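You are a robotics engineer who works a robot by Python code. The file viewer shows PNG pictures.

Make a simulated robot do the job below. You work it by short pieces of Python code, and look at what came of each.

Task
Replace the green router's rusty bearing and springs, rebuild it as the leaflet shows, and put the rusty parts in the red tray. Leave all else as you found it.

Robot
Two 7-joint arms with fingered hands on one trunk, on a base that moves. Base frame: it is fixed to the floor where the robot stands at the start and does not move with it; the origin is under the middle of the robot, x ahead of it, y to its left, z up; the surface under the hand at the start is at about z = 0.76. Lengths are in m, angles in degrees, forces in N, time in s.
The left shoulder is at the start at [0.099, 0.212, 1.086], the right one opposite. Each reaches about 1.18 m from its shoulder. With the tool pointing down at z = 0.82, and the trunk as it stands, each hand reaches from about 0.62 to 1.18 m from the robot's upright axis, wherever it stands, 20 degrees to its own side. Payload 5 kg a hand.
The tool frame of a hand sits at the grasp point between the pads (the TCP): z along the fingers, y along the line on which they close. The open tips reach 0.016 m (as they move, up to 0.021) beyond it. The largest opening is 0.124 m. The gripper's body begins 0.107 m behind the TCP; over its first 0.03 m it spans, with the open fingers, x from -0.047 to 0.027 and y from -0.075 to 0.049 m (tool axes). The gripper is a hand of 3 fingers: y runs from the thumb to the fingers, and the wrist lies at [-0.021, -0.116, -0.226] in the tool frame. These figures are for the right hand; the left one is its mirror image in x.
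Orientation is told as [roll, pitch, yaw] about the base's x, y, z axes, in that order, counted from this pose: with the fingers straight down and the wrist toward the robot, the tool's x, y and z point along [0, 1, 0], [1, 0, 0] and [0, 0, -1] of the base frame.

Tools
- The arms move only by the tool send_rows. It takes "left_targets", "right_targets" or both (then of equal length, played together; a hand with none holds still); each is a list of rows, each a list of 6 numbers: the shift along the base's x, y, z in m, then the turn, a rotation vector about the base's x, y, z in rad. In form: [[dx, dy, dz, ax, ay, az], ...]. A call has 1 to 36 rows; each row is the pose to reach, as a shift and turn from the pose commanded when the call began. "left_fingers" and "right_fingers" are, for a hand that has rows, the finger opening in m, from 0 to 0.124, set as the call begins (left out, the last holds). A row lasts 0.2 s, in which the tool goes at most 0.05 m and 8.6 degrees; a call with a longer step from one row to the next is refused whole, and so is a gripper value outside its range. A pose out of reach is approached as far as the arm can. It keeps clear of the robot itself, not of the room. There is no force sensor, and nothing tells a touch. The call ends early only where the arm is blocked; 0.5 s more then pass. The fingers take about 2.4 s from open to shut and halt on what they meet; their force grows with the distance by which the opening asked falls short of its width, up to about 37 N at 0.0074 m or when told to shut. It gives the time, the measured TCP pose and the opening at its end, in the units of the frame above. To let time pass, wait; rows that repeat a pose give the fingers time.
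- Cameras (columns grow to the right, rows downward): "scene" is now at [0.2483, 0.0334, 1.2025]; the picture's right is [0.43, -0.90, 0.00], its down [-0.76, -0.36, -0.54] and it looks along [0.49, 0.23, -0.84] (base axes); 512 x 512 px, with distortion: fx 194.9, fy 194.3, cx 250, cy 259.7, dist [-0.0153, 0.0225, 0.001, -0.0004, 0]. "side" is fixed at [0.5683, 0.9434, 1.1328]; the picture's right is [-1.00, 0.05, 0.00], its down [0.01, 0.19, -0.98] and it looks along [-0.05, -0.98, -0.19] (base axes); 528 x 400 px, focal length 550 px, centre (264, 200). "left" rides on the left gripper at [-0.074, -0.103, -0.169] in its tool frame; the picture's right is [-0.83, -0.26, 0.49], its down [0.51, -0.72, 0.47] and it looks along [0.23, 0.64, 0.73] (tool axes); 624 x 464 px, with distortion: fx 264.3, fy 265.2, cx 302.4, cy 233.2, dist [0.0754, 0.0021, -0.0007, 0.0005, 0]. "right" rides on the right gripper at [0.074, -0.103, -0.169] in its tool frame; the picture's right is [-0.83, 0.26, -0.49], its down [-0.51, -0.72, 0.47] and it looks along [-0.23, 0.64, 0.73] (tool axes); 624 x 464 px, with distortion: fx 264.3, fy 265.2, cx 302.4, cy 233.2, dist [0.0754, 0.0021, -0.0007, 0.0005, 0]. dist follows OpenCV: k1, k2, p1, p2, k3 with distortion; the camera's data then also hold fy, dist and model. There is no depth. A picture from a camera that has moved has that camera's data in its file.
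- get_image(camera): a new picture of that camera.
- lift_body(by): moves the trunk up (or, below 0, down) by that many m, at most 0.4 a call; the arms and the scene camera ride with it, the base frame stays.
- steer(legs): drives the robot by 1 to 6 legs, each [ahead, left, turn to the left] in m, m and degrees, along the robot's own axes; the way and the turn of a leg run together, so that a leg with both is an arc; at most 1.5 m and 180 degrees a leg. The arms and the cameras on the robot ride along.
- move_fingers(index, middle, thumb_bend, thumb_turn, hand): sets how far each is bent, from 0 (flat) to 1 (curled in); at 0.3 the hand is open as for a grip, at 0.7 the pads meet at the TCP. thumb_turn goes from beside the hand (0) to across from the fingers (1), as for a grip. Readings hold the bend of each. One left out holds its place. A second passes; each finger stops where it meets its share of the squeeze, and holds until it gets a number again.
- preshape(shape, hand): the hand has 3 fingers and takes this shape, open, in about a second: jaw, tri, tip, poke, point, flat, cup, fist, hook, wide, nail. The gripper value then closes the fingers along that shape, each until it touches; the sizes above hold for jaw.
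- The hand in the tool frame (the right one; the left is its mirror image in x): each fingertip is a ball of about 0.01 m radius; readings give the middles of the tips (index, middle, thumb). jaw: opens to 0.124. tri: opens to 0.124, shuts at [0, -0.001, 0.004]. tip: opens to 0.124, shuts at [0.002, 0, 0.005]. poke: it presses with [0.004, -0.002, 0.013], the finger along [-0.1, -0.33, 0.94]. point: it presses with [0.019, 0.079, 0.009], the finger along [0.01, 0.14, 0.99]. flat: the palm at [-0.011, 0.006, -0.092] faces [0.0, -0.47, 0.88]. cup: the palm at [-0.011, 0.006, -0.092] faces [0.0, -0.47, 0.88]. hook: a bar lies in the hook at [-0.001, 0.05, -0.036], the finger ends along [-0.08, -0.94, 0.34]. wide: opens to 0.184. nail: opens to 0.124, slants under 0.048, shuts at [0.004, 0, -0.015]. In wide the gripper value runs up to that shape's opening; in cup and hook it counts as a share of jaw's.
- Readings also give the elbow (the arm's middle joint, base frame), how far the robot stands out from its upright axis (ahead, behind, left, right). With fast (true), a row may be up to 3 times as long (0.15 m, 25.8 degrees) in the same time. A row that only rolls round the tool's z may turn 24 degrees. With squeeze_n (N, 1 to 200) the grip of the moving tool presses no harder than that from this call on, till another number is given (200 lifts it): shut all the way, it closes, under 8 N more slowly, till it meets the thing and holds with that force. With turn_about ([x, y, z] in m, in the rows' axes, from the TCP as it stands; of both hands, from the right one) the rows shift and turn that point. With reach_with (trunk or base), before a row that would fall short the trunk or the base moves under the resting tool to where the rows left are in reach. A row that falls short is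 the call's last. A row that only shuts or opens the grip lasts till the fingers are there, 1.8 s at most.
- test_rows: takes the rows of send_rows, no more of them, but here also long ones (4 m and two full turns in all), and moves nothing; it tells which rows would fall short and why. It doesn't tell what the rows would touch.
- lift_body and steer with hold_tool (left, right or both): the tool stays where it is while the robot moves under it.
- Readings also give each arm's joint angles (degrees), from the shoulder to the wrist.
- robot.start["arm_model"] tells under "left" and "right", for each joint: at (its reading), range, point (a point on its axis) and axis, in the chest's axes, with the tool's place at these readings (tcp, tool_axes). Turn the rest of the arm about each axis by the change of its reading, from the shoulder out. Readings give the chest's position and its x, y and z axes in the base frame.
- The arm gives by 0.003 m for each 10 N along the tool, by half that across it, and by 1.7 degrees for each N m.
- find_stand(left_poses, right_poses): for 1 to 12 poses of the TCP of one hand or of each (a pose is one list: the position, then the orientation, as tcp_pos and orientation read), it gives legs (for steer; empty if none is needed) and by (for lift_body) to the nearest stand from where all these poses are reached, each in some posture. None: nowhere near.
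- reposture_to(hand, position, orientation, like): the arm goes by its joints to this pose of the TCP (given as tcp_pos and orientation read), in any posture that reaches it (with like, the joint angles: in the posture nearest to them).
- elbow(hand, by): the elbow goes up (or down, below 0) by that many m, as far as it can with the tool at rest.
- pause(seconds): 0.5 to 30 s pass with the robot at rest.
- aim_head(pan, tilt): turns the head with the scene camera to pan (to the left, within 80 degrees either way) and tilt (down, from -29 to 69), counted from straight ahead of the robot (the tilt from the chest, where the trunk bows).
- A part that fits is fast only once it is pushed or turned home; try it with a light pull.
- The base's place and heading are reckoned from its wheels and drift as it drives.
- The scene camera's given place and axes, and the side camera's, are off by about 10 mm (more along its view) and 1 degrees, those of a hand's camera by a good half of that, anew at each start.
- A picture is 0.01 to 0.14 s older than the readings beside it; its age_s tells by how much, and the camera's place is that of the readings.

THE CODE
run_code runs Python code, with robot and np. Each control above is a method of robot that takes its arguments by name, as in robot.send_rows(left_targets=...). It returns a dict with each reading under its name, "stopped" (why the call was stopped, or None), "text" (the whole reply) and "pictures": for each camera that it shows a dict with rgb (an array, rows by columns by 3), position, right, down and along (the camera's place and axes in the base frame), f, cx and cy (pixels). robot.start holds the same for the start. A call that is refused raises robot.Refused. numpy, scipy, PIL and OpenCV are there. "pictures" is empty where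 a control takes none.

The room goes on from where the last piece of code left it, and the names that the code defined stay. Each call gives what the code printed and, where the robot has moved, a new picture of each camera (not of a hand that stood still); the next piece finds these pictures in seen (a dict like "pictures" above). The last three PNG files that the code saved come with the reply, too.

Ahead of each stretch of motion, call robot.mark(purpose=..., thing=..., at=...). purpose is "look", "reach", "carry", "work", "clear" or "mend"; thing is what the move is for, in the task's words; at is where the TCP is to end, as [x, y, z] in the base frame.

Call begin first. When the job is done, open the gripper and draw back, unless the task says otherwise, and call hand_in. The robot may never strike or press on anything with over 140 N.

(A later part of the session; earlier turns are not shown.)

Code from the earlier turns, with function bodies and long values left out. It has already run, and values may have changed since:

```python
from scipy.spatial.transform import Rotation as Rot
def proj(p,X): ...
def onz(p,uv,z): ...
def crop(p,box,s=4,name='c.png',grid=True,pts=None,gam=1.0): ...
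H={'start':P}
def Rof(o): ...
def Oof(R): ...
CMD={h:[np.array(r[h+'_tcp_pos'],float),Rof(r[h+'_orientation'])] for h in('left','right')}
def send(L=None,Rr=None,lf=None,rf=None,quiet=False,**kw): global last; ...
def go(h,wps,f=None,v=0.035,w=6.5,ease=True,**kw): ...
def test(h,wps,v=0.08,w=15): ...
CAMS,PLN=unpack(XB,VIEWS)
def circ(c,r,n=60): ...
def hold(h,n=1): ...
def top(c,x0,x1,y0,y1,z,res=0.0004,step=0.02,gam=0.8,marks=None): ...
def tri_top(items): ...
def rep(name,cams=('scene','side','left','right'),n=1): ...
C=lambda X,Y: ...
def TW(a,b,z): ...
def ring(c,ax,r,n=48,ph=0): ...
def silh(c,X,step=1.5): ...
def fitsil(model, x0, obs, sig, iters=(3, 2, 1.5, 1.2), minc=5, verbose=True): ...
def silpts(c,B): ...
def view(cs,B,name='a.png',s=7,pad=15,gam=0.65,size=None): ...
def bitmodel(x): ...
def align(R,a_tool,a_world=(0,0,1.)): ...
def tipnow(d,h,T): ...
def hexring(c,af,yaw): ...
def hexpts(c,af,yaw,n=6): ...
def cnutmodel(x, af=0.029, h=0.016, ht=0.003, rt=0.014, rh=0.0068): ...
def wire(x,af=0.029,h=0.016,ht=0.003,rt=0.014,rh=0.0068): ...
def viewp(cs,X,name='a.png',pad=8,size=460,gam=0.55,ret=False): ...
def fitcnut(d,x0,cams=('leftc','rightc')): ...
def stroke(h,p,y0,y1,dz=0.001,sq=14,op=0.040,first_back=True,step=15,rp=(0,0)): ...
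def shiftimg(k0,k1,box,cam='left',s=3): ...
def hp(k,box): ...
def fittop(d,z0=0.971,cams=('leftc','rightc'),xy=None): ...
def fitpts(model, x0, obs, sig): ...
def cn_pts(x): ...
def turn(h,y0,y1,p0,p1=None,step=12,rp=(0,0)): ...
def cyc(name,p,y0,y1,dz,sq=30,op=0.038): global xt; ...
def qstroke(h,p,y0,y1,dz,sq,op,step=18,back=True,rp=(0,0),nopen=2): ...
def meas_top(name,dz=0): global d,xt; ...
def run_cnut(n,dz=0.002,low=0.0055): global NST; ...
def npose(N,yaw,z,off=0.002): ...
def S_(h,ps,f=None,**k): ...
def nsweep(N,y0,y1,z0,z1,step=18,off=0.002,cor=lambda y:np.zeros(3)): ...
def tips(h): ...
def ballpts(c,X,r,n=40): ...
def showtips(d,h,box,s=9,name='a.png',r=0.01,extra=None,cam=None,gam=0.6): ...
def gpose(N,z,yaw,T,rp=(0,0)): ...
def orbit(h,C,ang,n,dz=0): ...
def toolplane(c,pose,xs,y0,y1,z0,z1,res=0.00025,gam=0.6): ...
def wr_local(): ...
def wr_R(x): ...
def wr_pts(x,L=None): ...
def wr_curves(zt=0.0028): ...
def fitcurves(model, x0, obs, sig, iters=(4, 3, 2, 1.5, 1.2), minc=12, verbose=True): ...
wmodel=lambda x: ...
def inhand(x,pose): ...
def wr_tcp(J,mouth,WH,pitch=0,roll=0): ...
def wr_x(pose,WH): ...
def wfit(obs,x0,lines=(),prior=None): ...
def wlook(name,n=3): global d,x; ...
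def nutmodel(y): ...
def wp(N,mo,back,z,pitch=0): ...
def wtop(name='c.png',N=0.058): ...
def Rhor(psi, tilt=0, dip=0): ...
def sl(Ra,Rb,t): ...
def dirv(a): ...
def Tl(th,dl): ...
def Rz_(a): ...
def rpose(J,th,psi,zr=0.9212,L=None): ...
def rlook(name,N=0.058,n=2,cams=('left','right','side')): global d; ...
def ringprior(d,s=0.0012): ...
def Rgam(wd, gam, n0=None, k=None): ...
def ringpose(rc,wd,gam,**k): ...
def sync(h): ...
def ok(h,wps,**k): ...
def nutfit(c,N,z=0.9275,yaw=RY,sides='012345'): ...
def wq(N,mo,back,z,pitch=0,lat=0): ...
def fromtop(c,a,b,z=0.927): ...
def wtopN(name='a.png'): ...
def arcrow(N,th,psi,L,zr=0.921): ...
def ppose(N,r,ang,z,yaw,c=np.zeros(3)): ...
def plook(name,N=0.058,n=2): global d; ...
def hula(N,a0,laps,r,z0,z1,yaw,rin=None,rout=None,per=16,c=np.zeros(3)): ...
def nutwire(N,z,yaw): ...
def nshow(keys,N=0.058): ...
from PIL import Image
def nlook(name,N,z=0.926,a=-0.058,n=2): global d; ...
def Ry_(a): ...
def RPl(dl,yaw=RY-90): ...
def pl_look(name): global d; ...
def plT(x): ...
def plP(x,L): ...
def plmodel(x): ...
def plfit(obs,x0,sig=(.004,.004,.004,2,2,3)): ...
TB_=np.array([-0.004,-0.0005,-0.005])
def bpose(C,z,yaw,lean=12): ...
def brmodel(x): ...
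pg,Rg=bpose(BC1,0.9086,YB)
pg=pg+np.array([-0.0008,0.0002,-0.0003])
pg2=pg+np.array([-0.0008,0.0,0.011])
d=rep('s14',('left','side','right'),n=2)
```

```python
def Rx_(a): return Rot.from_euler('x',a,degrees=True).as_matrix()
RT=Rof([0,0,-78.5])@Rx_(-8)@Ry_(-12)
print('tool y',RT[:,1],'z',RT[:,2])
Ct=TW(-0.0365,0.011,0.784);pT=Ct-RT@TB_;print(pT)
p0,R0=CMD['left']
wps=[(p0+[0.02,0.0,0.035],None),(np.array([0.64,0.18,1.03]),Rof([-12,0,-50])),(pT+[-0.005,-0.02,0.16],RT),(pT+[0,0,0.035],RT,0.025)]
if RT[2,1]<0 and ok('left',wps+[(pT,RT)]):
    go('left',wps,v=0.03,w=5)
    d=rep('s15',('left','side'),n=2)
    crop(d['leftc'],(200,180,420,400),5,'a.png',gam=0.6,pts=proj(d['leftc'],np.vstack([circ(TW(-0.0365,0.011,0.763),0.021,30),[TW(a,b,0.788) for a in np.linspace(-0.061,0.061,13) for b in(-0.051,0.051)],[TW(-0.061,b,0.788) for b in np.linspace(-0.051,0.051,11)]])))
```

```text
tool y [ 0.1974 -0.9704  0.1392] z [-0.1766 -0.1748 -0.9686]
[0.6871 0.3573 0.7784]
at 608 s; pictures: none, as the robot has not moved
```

```python
RT=Rof([0,0,-78.5])@Rx_(8)@Ry_(-12)
pT=Ct-RT@TB_;print(pT,RT[:,1])
wps=[(p0+[0.02,0.0,0.035],None),(np.array([0.64,0.18,1.03]),Rof([-12,0,-50])),(pT+[-0.005,-0.02,0.16],RT),(pT+[0,0,0.035],RT,0.025)]
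if RT[2,1]<0 and ok('left',wps+[(pT,RT)]):
    go('left',wps,v=0.03,w=5)
    d=rep('s15',('left','side'),n=2)
    crop(d['leftc'],(200,180,420,400),5,'a.png',gam=0.6,pts=proj(d['leftc'],np.vstack([circ(TW(-0.0365,0.011,0.763),0.021,30),[TW(a,b,0.788) for a in np.linspace(-0.061,0.061,13) for b in(-0.051,0.051)],[TW(-0.061,b,0.788) for b in np.linspace(-0.051,0.051,11)]])))
```

```text
[0.6868 0.3589 0.7783] [ 0.1974 -0.9704 -0.1392]
t 612.6 stopped None
left [0.6875, 0.3599, 0.8123] [-11.8, 7.9, -78.4] w 0.0329 err mm [ 0.7  1.  -1. ] deg [-0.1 -0.2  0.1] 
   tips [[-0.0057, 0.0288, -0.0141], [0.0133, -0.003, -0.0699], [-0.0048, -0.0261, -0.0165]] q [97.2, 48.2, -81.6, 64.4, 112.6, -75.5, -64.7]
left true tcp [0.6869 0.3591 0.8118] router [0.1237 0.2775 0.8118] dev mm [ 0.1  0.2 -1.5] deg [-0.1 -0.2  0. ]
at 613 s; pictures: scene, left, side, a.png
```

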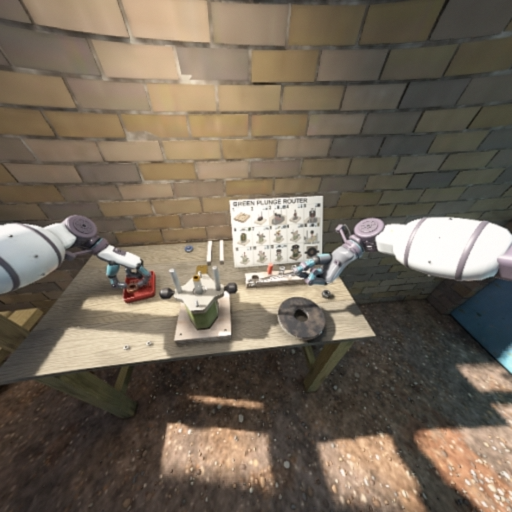

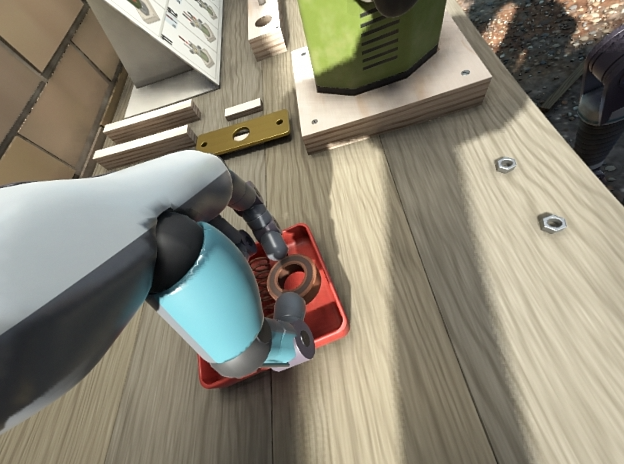

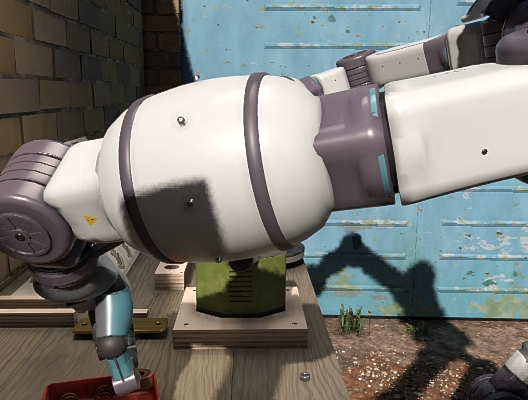

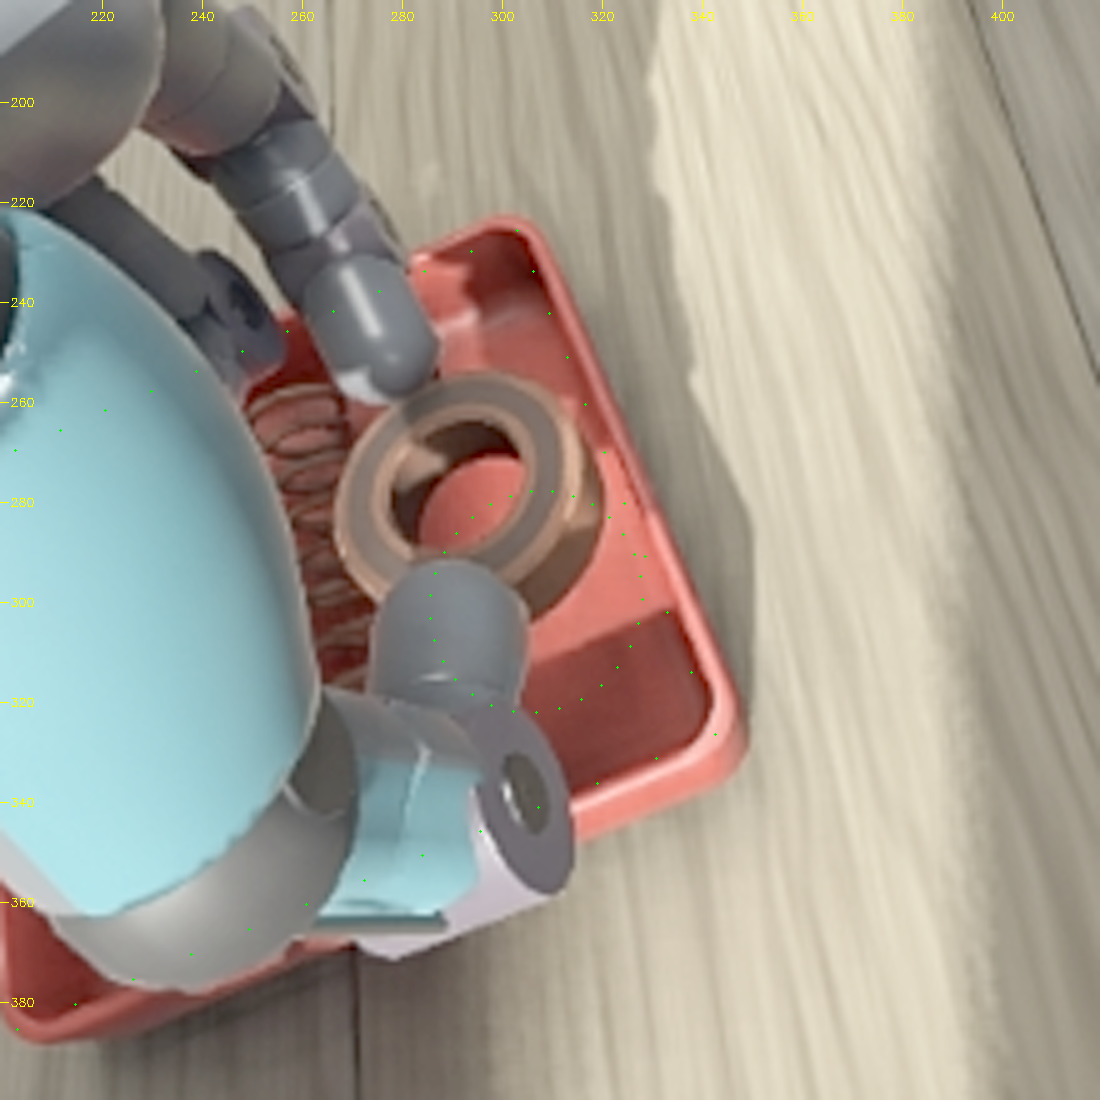

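```python
Bc=onz(d['leftc'],(291.5,279),0.8195)[0];print(Bc,Bc-TW(-0.0365,0.011,0.8195))
dv=np.clip(TW(-0.0365,0.011,0)[:2]-Bc[:2],-0.005,0.005)
pT2=pT+np.r_[dv,0.0005]
send(L=[(pT2+[0,0,z],RT) for z in(0.026,0.016,0.008,0.003,0.0)],squeeze_n=14)
robot.mark(purpose='clear',thing='rusty bearing',at=[float(v) for v in pT2+[0,0,0.07]])
send(L=hold('left',1),lf=0.046)
send(L=[(pT2+[0,0,z],RT) for z in(0.004,0.014,0.035,0.07)])
d=rep('s16',('left','side'),n=2)
crop(d['leftc'],(200,200,420,420),5,'a.png',gam=0.6)
```

```text
[0.6811 0.3573 0.8195] [-0.0029 -0.0007  0.    ]
t 614.0 stopped None
left [0.6905, 0.3587, 0.7785] [-11.7, 7.8, -78.5] w 0.0333 err mm [ 0.8 -0.9 -0.3] deg [-0.1 -0.3 -0. ] 
   tips [[-0.0045, 0.0281, -0.0145], [0.0133, -0.003, -0.0699], [-0.0048, -0.0261, -0.0165]] q [95.8, 46.5, -82.9, 61.4, 113.2, -73.7, -67.2]
t 615.6 stopped None
left [0.6899, 0.3597, 0.7778] [-11.7, 7.8, -78.4] w 0.0458 err mm [ 0.2  0.1 -1. ] deg [-0.1 -0.3  0.1] 
   tips [[-0.0031, 0.0329, -0.0147], [0.0135, -0.0038, -0.057], [-0.0032, -0.0339, -0.0174]] q [95.8, 46.7, -82.9, 61.6, 113.3, -73.7, -67.2]
t 616.9 stopped None
left [0.6902, 0.3601, 0.8477] [-11.6, 7.9, -78.5] w 0.0469 err mm [ 0.5  0.5 -1.1] deg [-0.  -0.4 -0.1] 
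   tips [[-0.0031, 0.0329, -0.0147], [0.0135, -0.0038, -0.057], [-0.0032, -0.0339, -0.0174]] q [100.0, 49.2, -82.0, 66.3, 113.1, -77.2, -62.8]
left true tcp [0.688  0.3592 0.8483] router [0.1249 0.2777 0.8483] dev mm [-1.7 -0.4 -0.5] deg [ 0.1 -0.4  0.1]
at 617 s; pictures: scene, left, side, a.png
```

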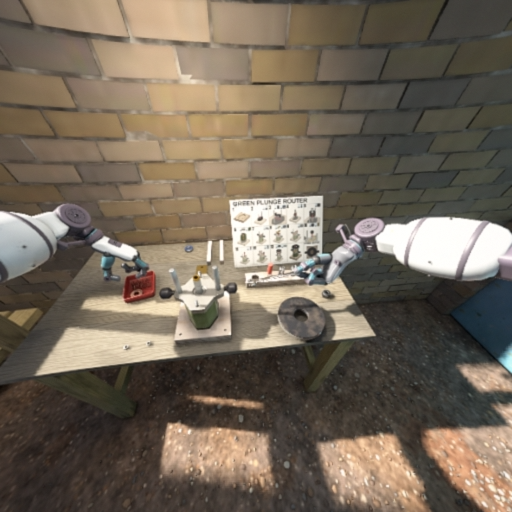

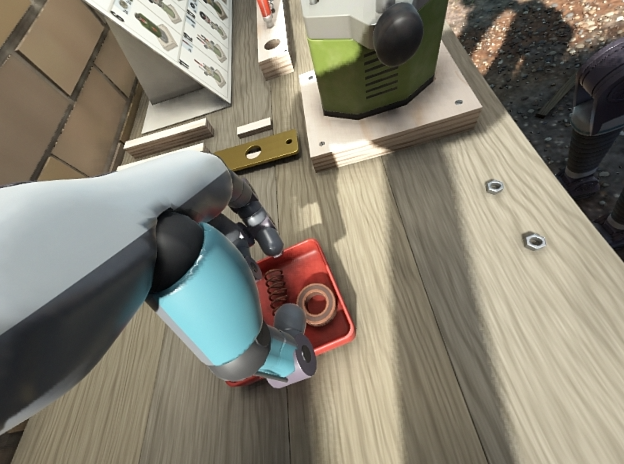

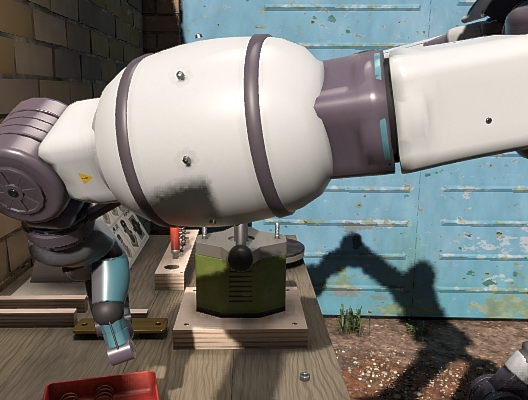

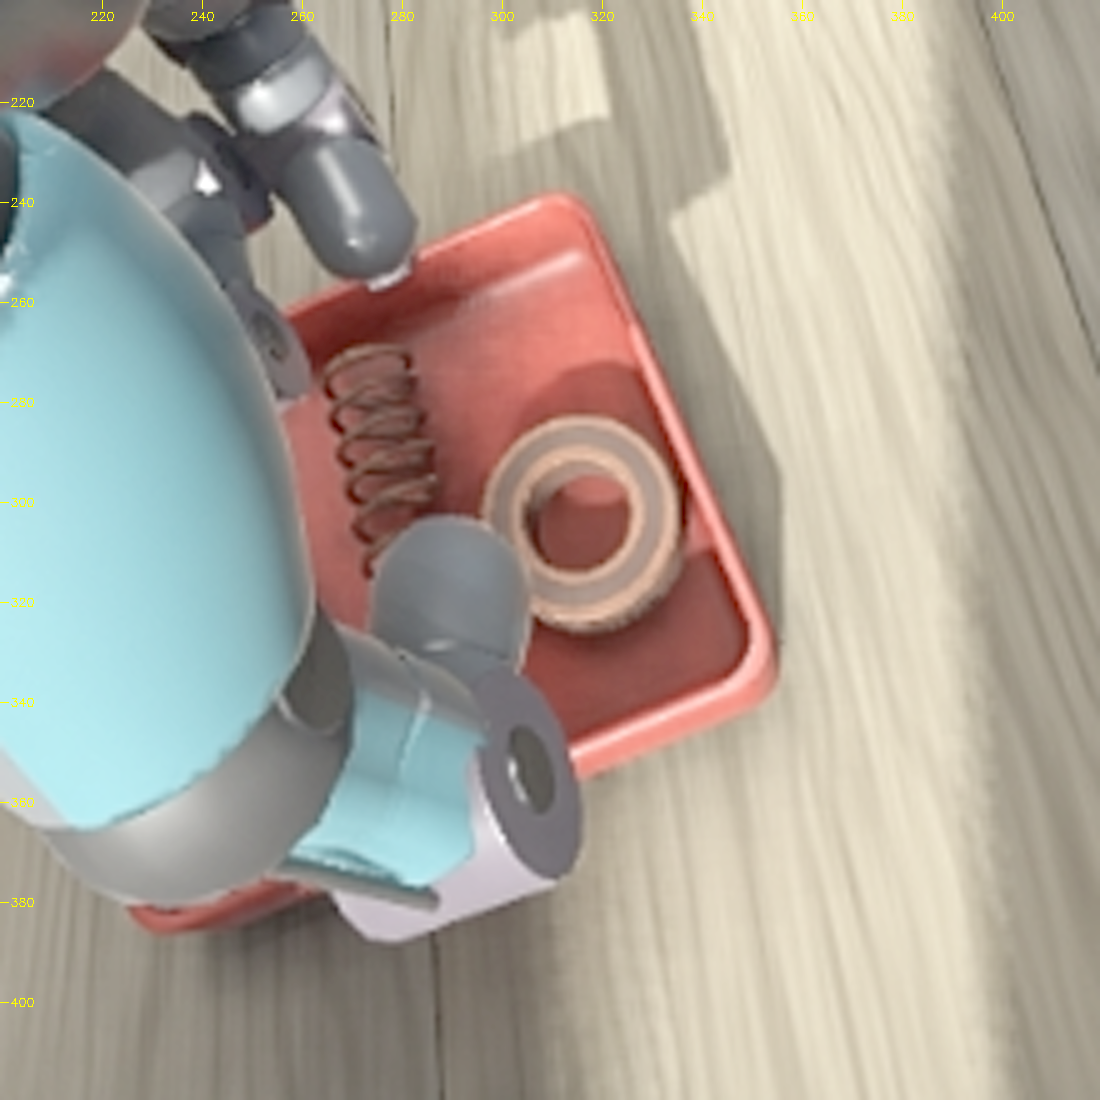

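```python
print(PLN['wall'])
def nbmodel(x): return {'blue':circ(np.r_[x[:2],x[2]],0.0185,48),'top':circ(np.r_[x[:2],x[2]-0.0005],0.021,48)}
obs=[(H['q17']['leftc'],(159.3,351.6)),(H['q19']['leftc'],(175.5,355.2)),(H['q12']['leftc'],(124.2,390.0))]
for c,uv in obs: print(onz(c,uv,0.7724))
NB=np.array([0.953,0.182,0])
for yaw in(-75,-60,-45):
    pg,Rg=bpose(NB,0.761,yaw,0)
    print(yaw,test('left',[(np.array([0.85,0.25,0.9]),Rg),(pg+[0,0,0.06],Rg),(pg,Rg)])[:600]);print()
```

```text
(array([1.0177, 0.    , 1.    ]), array([-0.0276, -0.9996,  0.    ]), array([-0.0002,  0.    , -1.    ]), array([ 0.9996, -0.0276, -0.0002]))
[[0.9568 0.1826 0.7724]]
[[0.9575 0.1826 0.7724]]
[[0.9568 0.1826 0.7724]]
-75 left hand would fall short: row 4, 5, 6 (row 4: the arm is stretched; short by 0.01 m and 0.0 degrees; the last pose is in reach with the trunk moved by -0.25 m; with reach_with the robot looks for a place from which the rows are in reach)
left fingertips at the last pose, as now bent (base frame): [[0.963, 0.15, 0.771], [0.969, 0.19, 0.813], [0.946, 0.214, 0.773]]

-60 left hand would fall short: row 5, 6 (row 5: the arm is stretched; short by 0.036 m and 0.0 degrees; the last pose is in reach with the trunk moved by -0.15 m; with reach_with the robot looks for a place from which the rows are in reach)
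left fingertips at the last pose, as now bent (base frame): [[0.971, 0.153, 0.771], [0.966, 0.193, 0.813], [0.937, 0.211, 0.773]]

-45 left hand would fall short: row 6 (row 6: the arm is stretched; short by 0.065 m and 0.0 degrees; the last pose is in reach with the trunk moved by -0.05 m; with reach_with the robot looks for a place from which the rows are in reach)
left fingertips at the last pose, as now bent (base frame): [[0.978, 0.159, 0.771], [0.963, 0.196, 0.813], [0.93, 0.206, 0.773]]
at 617 s; pictures: scene, side
```

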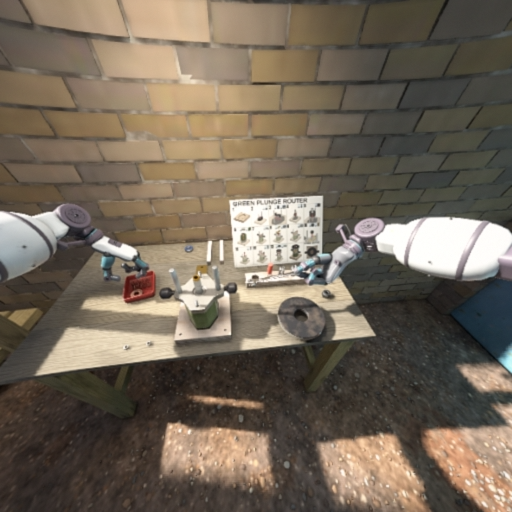

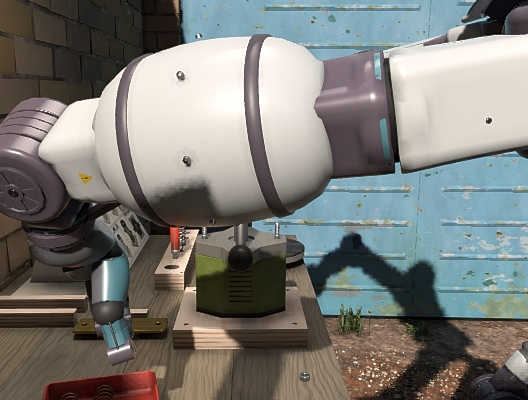

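```python
NB=np.array([0.957,0.1826,0])
for yaw,lean in((-55,0),(-55,-4),(-50,0),(-58,-3)):
    pg,Rg=bpose(NB,0.761,yaw,lean)
    print(yaw,lean,test('left',[(np.array([0.85,0.25,0.9]),Rg),(pg+[0,0,0.06],Rg),(pg,Rg)])[:260]);
    r=robot.find_stand(left_poses=[[float(v) for v in np.r_[pg,Oof(Rg)]]]);print(r.get('legs'),r.get('by'))
```

```text
-55 0 left hand would fall short: row 5, 6 (row 5: the arm is stretched; short by 0.029 m and 0.0 degrees; the last pose is in reach with the trunk moved by -0.15 m; with reach_with the robot looks for a place from which the rows are in reach)
left fingertips at the
[[0.225, 0.0, 0.0]] -0.1
-55 -4 left hand would fall short: row 5, 6 (row 5: the arm is stretched; short by 0.011 m and 0.0 degrees; the last pose is in reach with the trunk moved by -0.1 m; with reach_with the robot looks for a place from which the rows are in reach)
left fingertips at the 
[[0.225, 0.075, 0.0]] 0.0
-50 0 left hand would fall short: row 5, 6 (row 5: the arm is stretched; short by 0.018 m and 0.0 degrees; the last pose is in reach with the trunk moved by -0.1 m; with reach_with the robot looks for a place from which the rows are in reach)
left fingertips at the 
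[[0.15, 0.0, 0.0]] -0.2
-58 -3 left hand would fall short: row 5, 6 (row 5: the arm is stretched; short by 0.023 m and 0.0 degrees; the last pose is in reach with the trunk moved by -0.1 m; with reach_with the robot looks for a place from which the rows are in reach)
left fingertips at the 
[[0.225, 0.0, 0.0]] -0.1
at 617 s; pictures: scene, side
```

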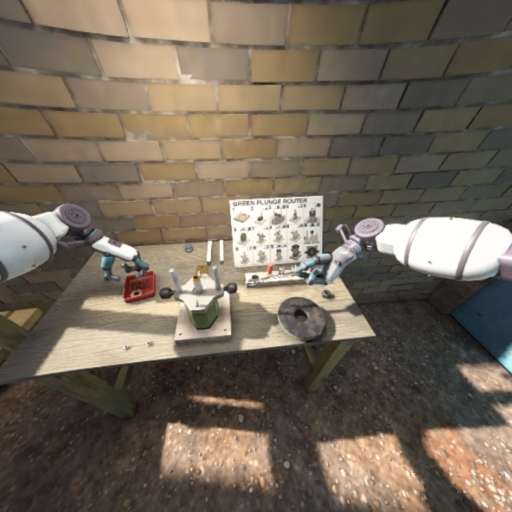

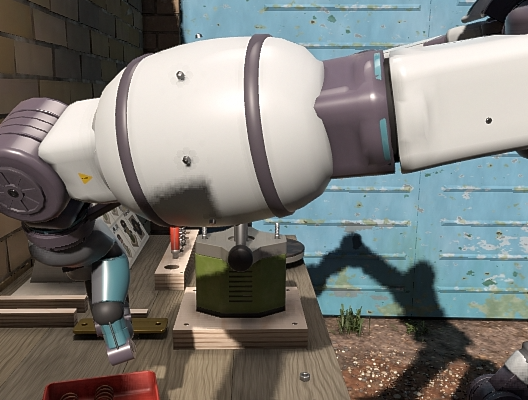

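```python
pg,Rg=bpose(NB,0.761,-56,0)
robot.mark(purpose='reach',thing='new bearing',at=[float(v) for v in pg])
last=robot.lift_body(by=-0.16,hold_tool='both');print(last['stopped'],last['chest position'],last['trunk travel left (down, up)'] if 'trunk travel left (down, up)' in last else '')
for h in('left','right'):
    o=CMD[h][0].copy();print(h,(sync(h)-o)*1e3,last[h+'_elbow'])
print(test('left',[(np.array([0.85,0.25,0.9]),Rg),(pg+[0,0,0.06],Rg),(pg,Rg),(pg+[0,0,-0.004],Rg)])[:260])
```

```text
None [-0.0055, 0.001, 1.1015] [-0.278, 0.286]
left [ 0.3077 -0.3184 -0.6458] [0.3135, 0.5801, 1.0554]
right [0.0679 0.3587 0.5172] [0.1941, -0.6555, 1.0752]
every row is in reach
left fingertips at the last pose, as now bent (base frame): [[0.977, 0.156, 0.767], [0.969, 0.195, 0.809], [0.939, 0.211, 0.769]]
at 620 s; pictures: scene, side
```

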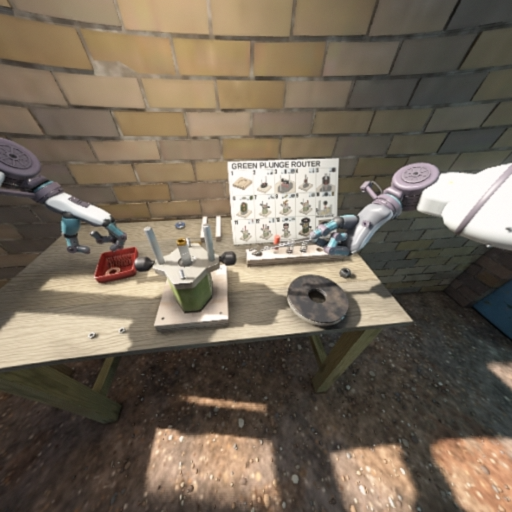

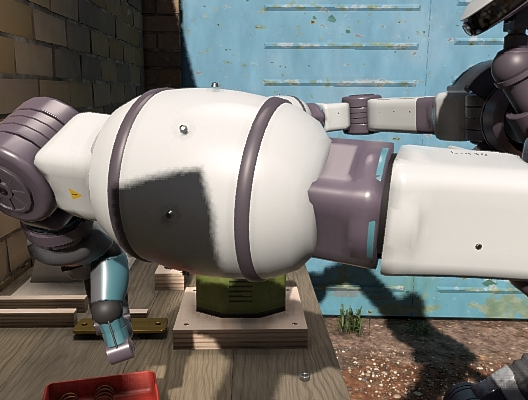

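```python
wps=[(np.array([0.80,0.29,0.88]),Rof([-5,3,-68])),(pg+[-0.02,0.008,0.085],Rg),(pg+[-0.003,0,0.035],Rg,0.02)]
if ok('left',wps):
    go('left',wps,v=0.03,f=0.048)
    d=rep('s17',('left','side','right'),n=2)
    c=d['leftc'];Bn=onz(c,proj(c,np.r_[NB[:2],0.7724])[0],0.7724)
    crop(c,(230,220,380,370),7,'a.png',gam=0.6,pts=proj(c,np.vstack(list(nbmodel(np.r_[NB[:2],0.7724]).values()))))
```

```text
t 623.4 stopped None
left [0.9576, 0.1862, 0.7912] [-0.1, 0.3, -56.2] w 0.0479 err mm [0.  1.8 0.2] deg [ 0.2  0.3 -0.2] 
   tips [[-0.003, 0.034, -0.0147], [0.0135, -0.0038, -0.057], [-0.0032, -0.0339, -0.0174]] q [117.9, 19.5, -76.1, 30.5, 104.9, -64.7, -52.5]
left true tcp [0.9559 0.1833 0.7928] router [0.3974 0.1091 0.7928] dev mm [-1.7 -1.1  1.8] deg [0.2 0.3 0. ]
right true tcp [ 0.5577 -0.2332  0.9441] router [ 0.0106 -0.318   0.9441] dev mm [-0.   0.3  0.1] deg [ 0.1 -0.1 -0.1]
at 623 s; pictures: scene, left, side, a.png
```

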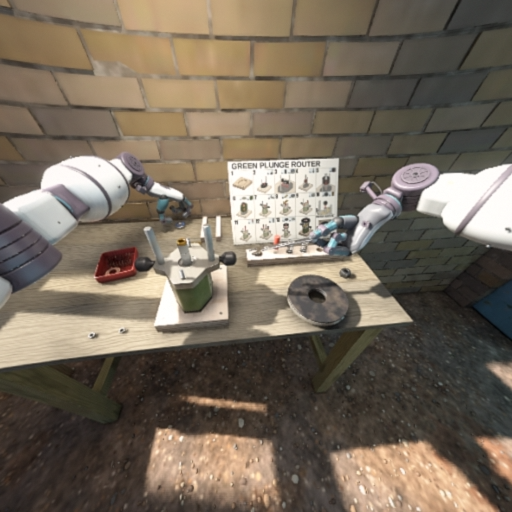

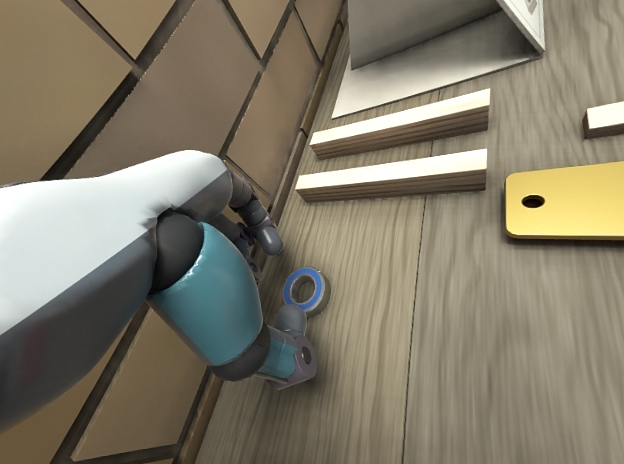

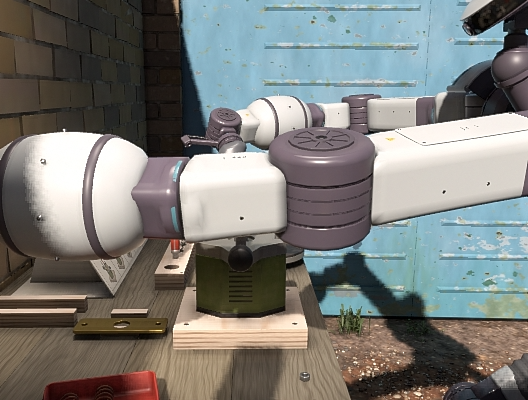

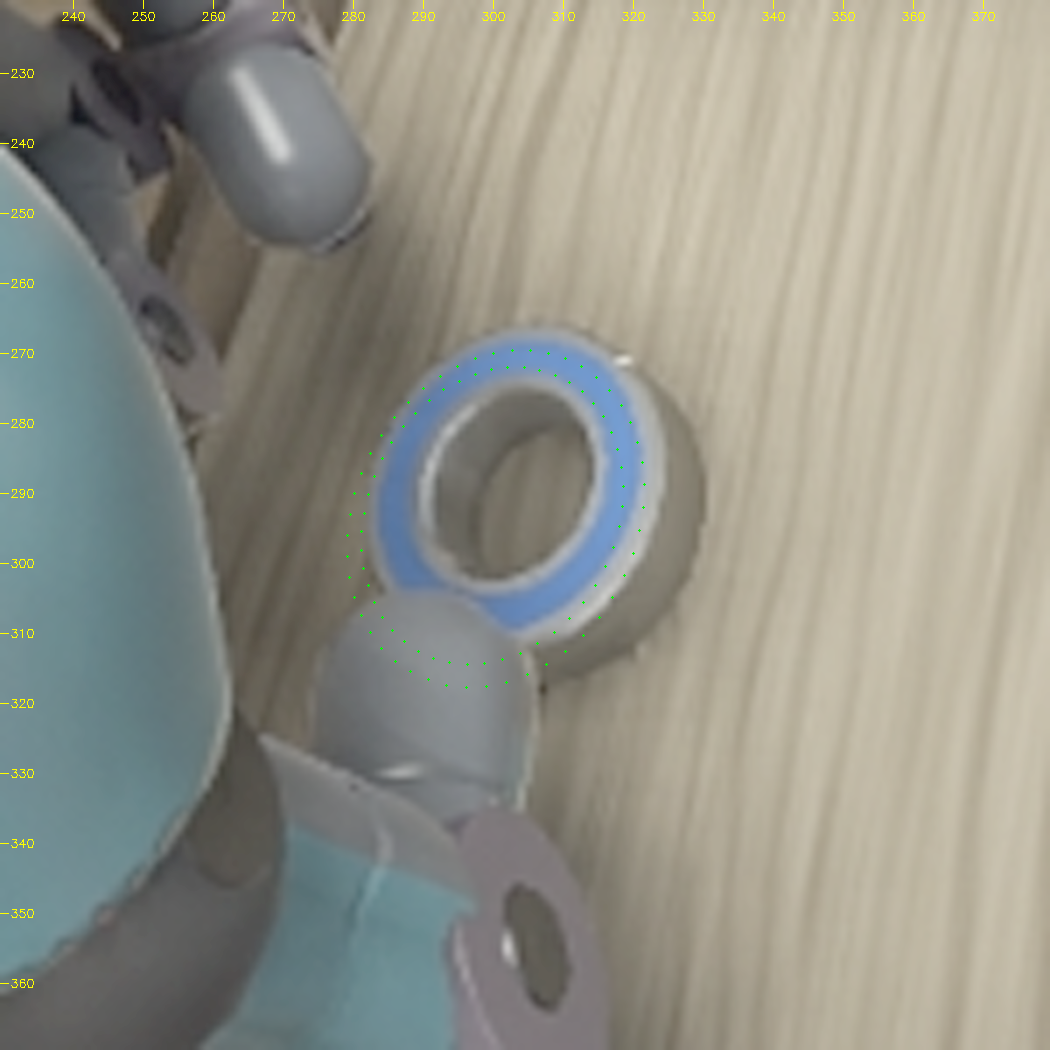

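```python
import inspect
d=rep('s18',('scene','side','left'),2)
c=d['leftc']
X=onz(c,np.array([[302.5,288.5]]),0.7724)[0];print(X)
pts=np.vstack([proj(c,v) for v in nbmodel(np.r_[X[:2],0.7724]).values()])
crop(c,(250,235,360,345),8,'a.png',pts=pts)
crop(c,(250,235,360,345),8,'b.png')
Image.fromarray(c['rgb']).save('c.png')
print(last['left_fingertips'])
```

```text
left true tcp [0.9559 0.1833 0.7928] router [0.3974 0.1091 0.7928] dev mm [-1.7 -1.1  1.8] deg [0.2 0.3 0. ]
[0.9547 0.179  0.7724]
[[-0.003, 0.034, -0.0147], [0.0135, -0.0038, -0.057], [-0.0032, -0.0339, -0.0174]]
at 623 s; pictures: a.png, b.png, c.png
```

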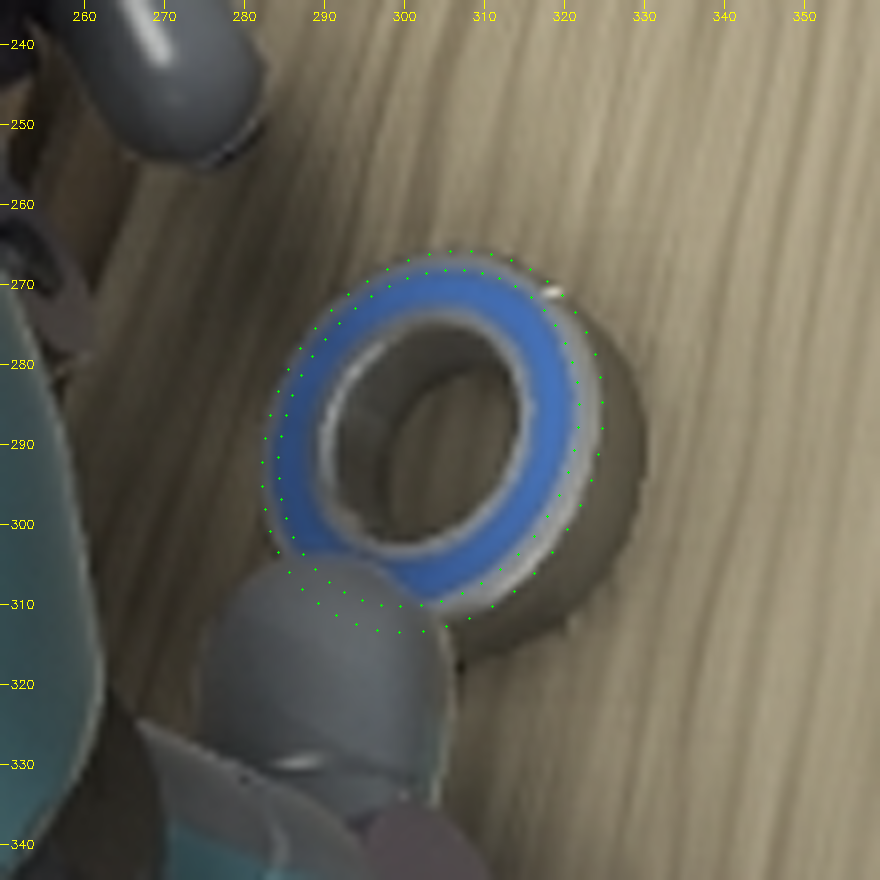

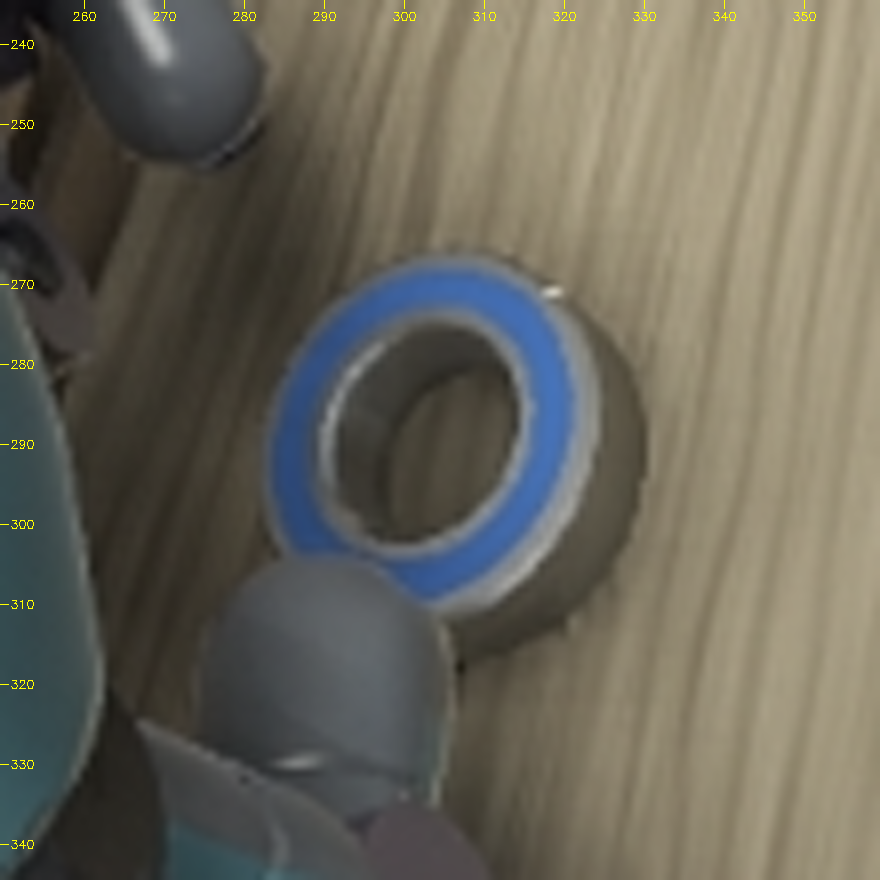

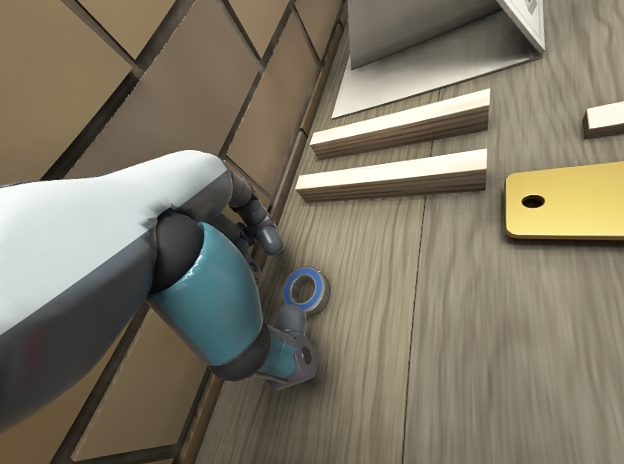

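```python
def nb2(x): return {'blue':circ(np.r_[x[:2],x[2]],x[3],72),'in':circ(np.r_[x[:2],x[2]],x[4],72),'top':circ(np.r_[x[:2],x[2]-0.0005],x[5],72),'bot':circ(np.r_[x[:2],x[2]-0.012],x[5],72)}
B=nb2([0.9547,0.179,0.7724,0.018,0.012,0.021])
m=proj(c,B['top']);print([(i,m[i].round()) for i in range(0,72,6)])
```

```text
[(0, array([283., 286.])), (6, array([283., 298.])), (12, array([287., 308.])), (18, array([297., 313.])), (24, array([308., 312.])), (30, array([319., 304.])), (36, array([324., 291.])), (42, array([324., 279.])), (48, array([318., 270.])), (54, array([308., 266.])), (60, array([298., 268.])), (66, array([289., 276.]))]
at 623 s; pictures: none, as the robot has not moved
```

```python
sel=np.r_[0:9,25:72]
x=fitcurves(nb2,[0.9547,0.1785,0.7724,0.018,0.012,0.0205],[(c,'blue',sel),(c,'in',np.r_[0:10,20:72]),(c,'top',np.r_[26:48]),(c,'bot',np.r_[26:44])],[0.003,0.003,0.0003,0.001,0.001,0.001],iters=(1.5,1.2,1,1))
print(x.round(4))
pts=np.vstack([proj(c,v) for v in nb2(x).values()])
crop(c,(270,255,340,325),12,'a.png',pts=pts)
print(CMD['left'][0],Oof(CMD['left'][1]),last['left_tcp_pos'])
```

```text
fit n [42, 62, 22, 18] med px 0.26
[0.9548 0.1788 0.7724 0.0181 0.0117 0.0209]
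[0.9576 0.1844 0.791 ] [  0.   0. -56.] [0.9576, 0.1862, 0.7912]
at 623 s; pictures: a.png
```

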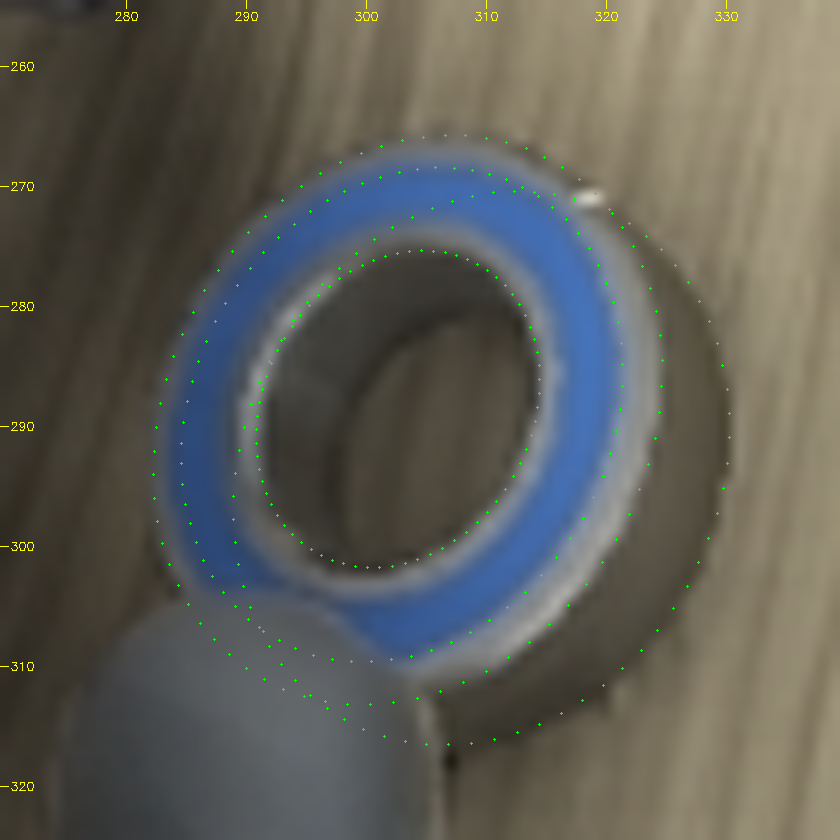

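```python
NB=np.array([0.9548,0.1788])
pg,Rg=bpose(NB,0.7612,-56,0)
dev=np.array([-0.0017,-0.0011,0.0018])
tg=pg-dev
print(pg,tg)
wps=[(tg+[0,0,0.018],Rg,0.02),(tg,Rg,0.008)]
if ok('left',wps):
    robot.mark(purpose='reach',thing='new bearing',at=[float(v) for v in tg])
    go('left',wps)
    d=rep('s19',('side','left'),1);c=d['leftc']
    pts=np.vstack([proj(c,v) for v in nb2(np.r_[NB,0.7724,0.018,0.0117,0.021]).values()])
    crop(c,(210,200,350,340),6,'a.png',pts=pts)
    print('want',pg)
```

```text
[0.9584 0.1806 0.7562] [0.9601 0.1817 0.7544]
t 625.0 stopped None
left [0.96, 0.1825, 0.7561] [-0.1, 0.3, -55.9] w 0.0479 err mm [-0.1  0.8  1.7] deg [0.2 0.3 0.1] 
   tips [[-0.003, 0.034, -0.0147], [0.0135, -0.0038, -0.057], [-0.0032, -0.0339, -0.0174]] q [115.8, 17.0, -74.6, 25.8, 104.5, -63.5, -55.9]
left true tcp [0.9601 0.1812 0.7547] router [0.4017 0.1071 0.7547] dev mm [ 0.  -0.5  0.3] deg [0.2 0.2 0.1]
want [0.9584 0.1806 0.7562]
at 625 s; pictures: scene, left, side, a.png
```

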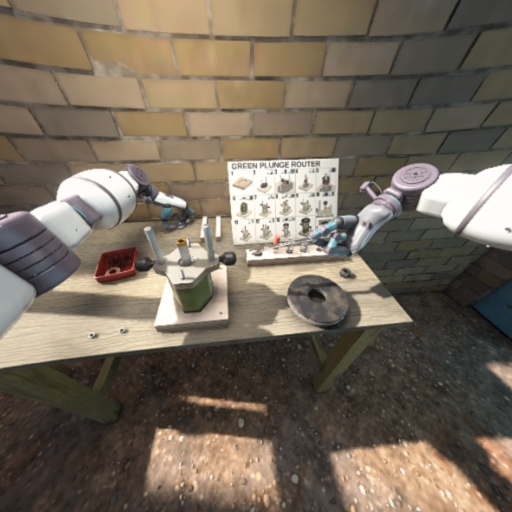

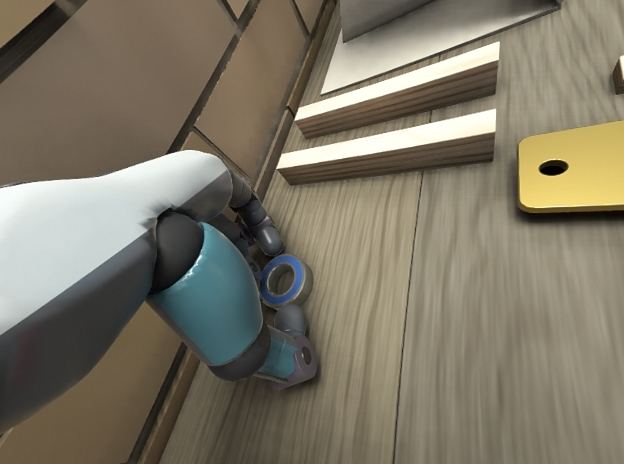

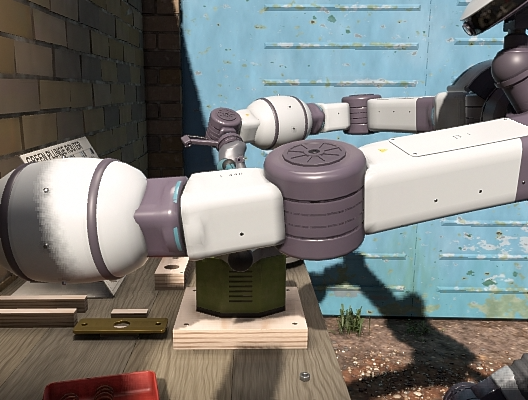

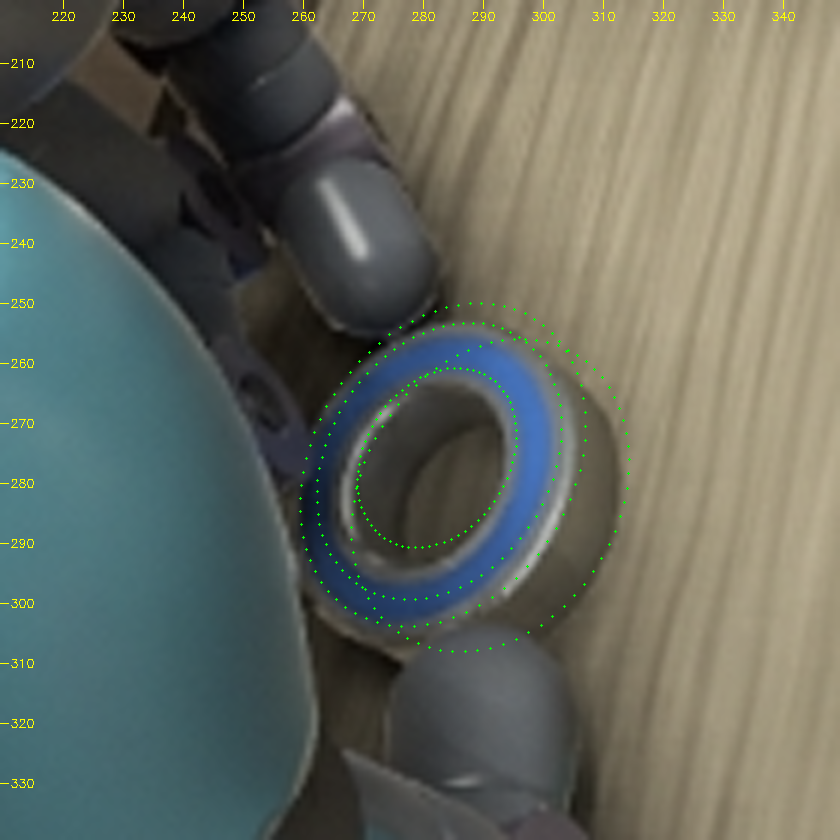

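```python
def brin(c,t,uv,z=None,sel=np.r_[0:72]):
    # bearing top centre in tool frame, size known
    p,R=t
    X=onz(c,np.array([uv]),z)[0]
    def m(x): return nb2(np.r_[x[:3],0.0181,0.0117,0.0209])
    x=fitcurves(m,X,[(c,'blue',sel),(c,'in',sel)],[0.003,0.003,0.002],iters=(2,1.5,1.2,1))
    return x,R.T@(x-p),m(x)
x,xt,B=brin(c,d['leftt'],(281,279),0.7724)
print(x,xt)
crop(c,(240,235,330,325),9,'a.png',pts=np.vstack([proj(c,v) for v in B.values()]))
```

```text
fit n [44, 58] med px 0.2
[0.9532 0.1823 0.7761] [-0.0051 -0.0049 -0.0213]
at 625 s; pictures: a.png
```

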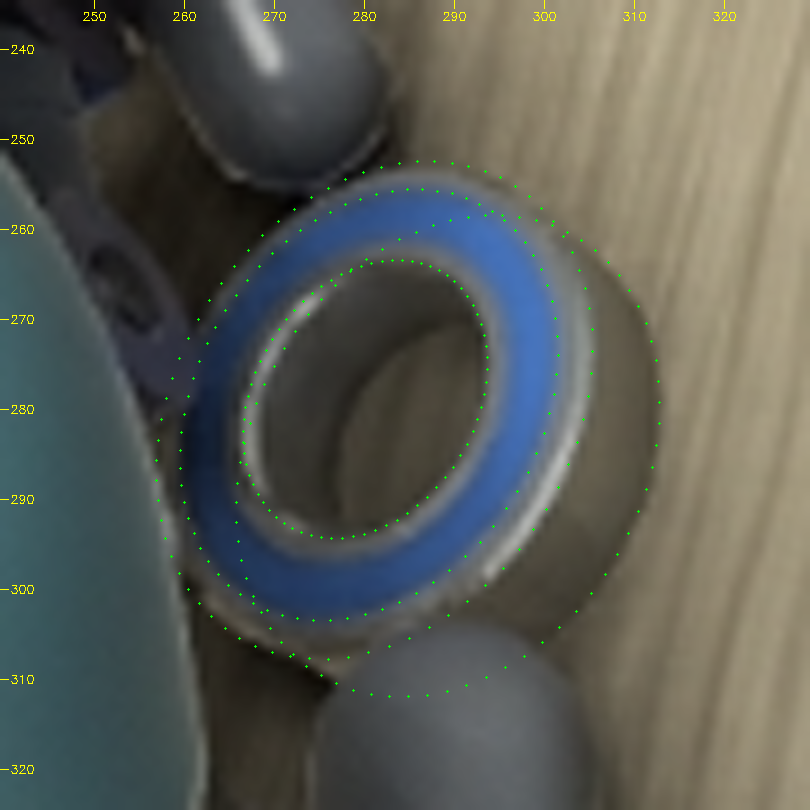

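```python
robot.mark(purpose='reach',thing='new bearing',at=[float(v) for v in CMD['left'][0]])
send(L=hold('left',1),lf=0.0,squeeze_n=26)
w=last['left_gripper_width']
if w>0.03:
    tg=CMD['left'][0]+[-0.012,0,0.04]
    robot.mark(purpose='carry',thing='new bearing',at=[float(v) for v in tg])
    go('left',[(CMD['left'][0]+[0,0,0.012],None,0.008),(tg,None,0.02)])
d=rep('s20',('side','left'),1);c=d['leftc']
crop(c,(210,200,350,340),6,'a.png')
```

```text
t 626.6 stopped None
left [0.9599, 0.1826, 0.756] [-0.1, 0.3, -55.9] w 0.0343 err mm [-0.2  0.9  1.6] deg [0.2 0.3 0.1] 
   tips [[-0.0038, 0.0273, -0.0156], [0.0116, -0.0052, -0.0655], [-0.0026, -0.0277, -0.017]] q [115.8, 17.1, -74.6, 26.0, 104.5, -63.5, -55.9]
t 628.3 stopped None
left [0.9467, 0.1844, 0.7957] [-0.1, 0.3, -55.9] w 0.034 err mm [-1.4  2.7  1.3] deg [0.2 0.3 0.1] 
   tips [[-0.0038, 0.0273, -0.0156], [0.012, -0.0022, -0.0705], [-0.0026, -0.0277, -0.017]] q [117.7, 22.3, -76.7, 36.4, 104.2, -63.8, -49.1]
left true tcp [0.9481 0.1838 0.7954] router [0.3896 0.1094 0.7954] dev mm [-0.   2.1  1. ] deg [ 0.4  0.2 -0. ]
at 628 s; pictures: scene, left, side, a.png
```

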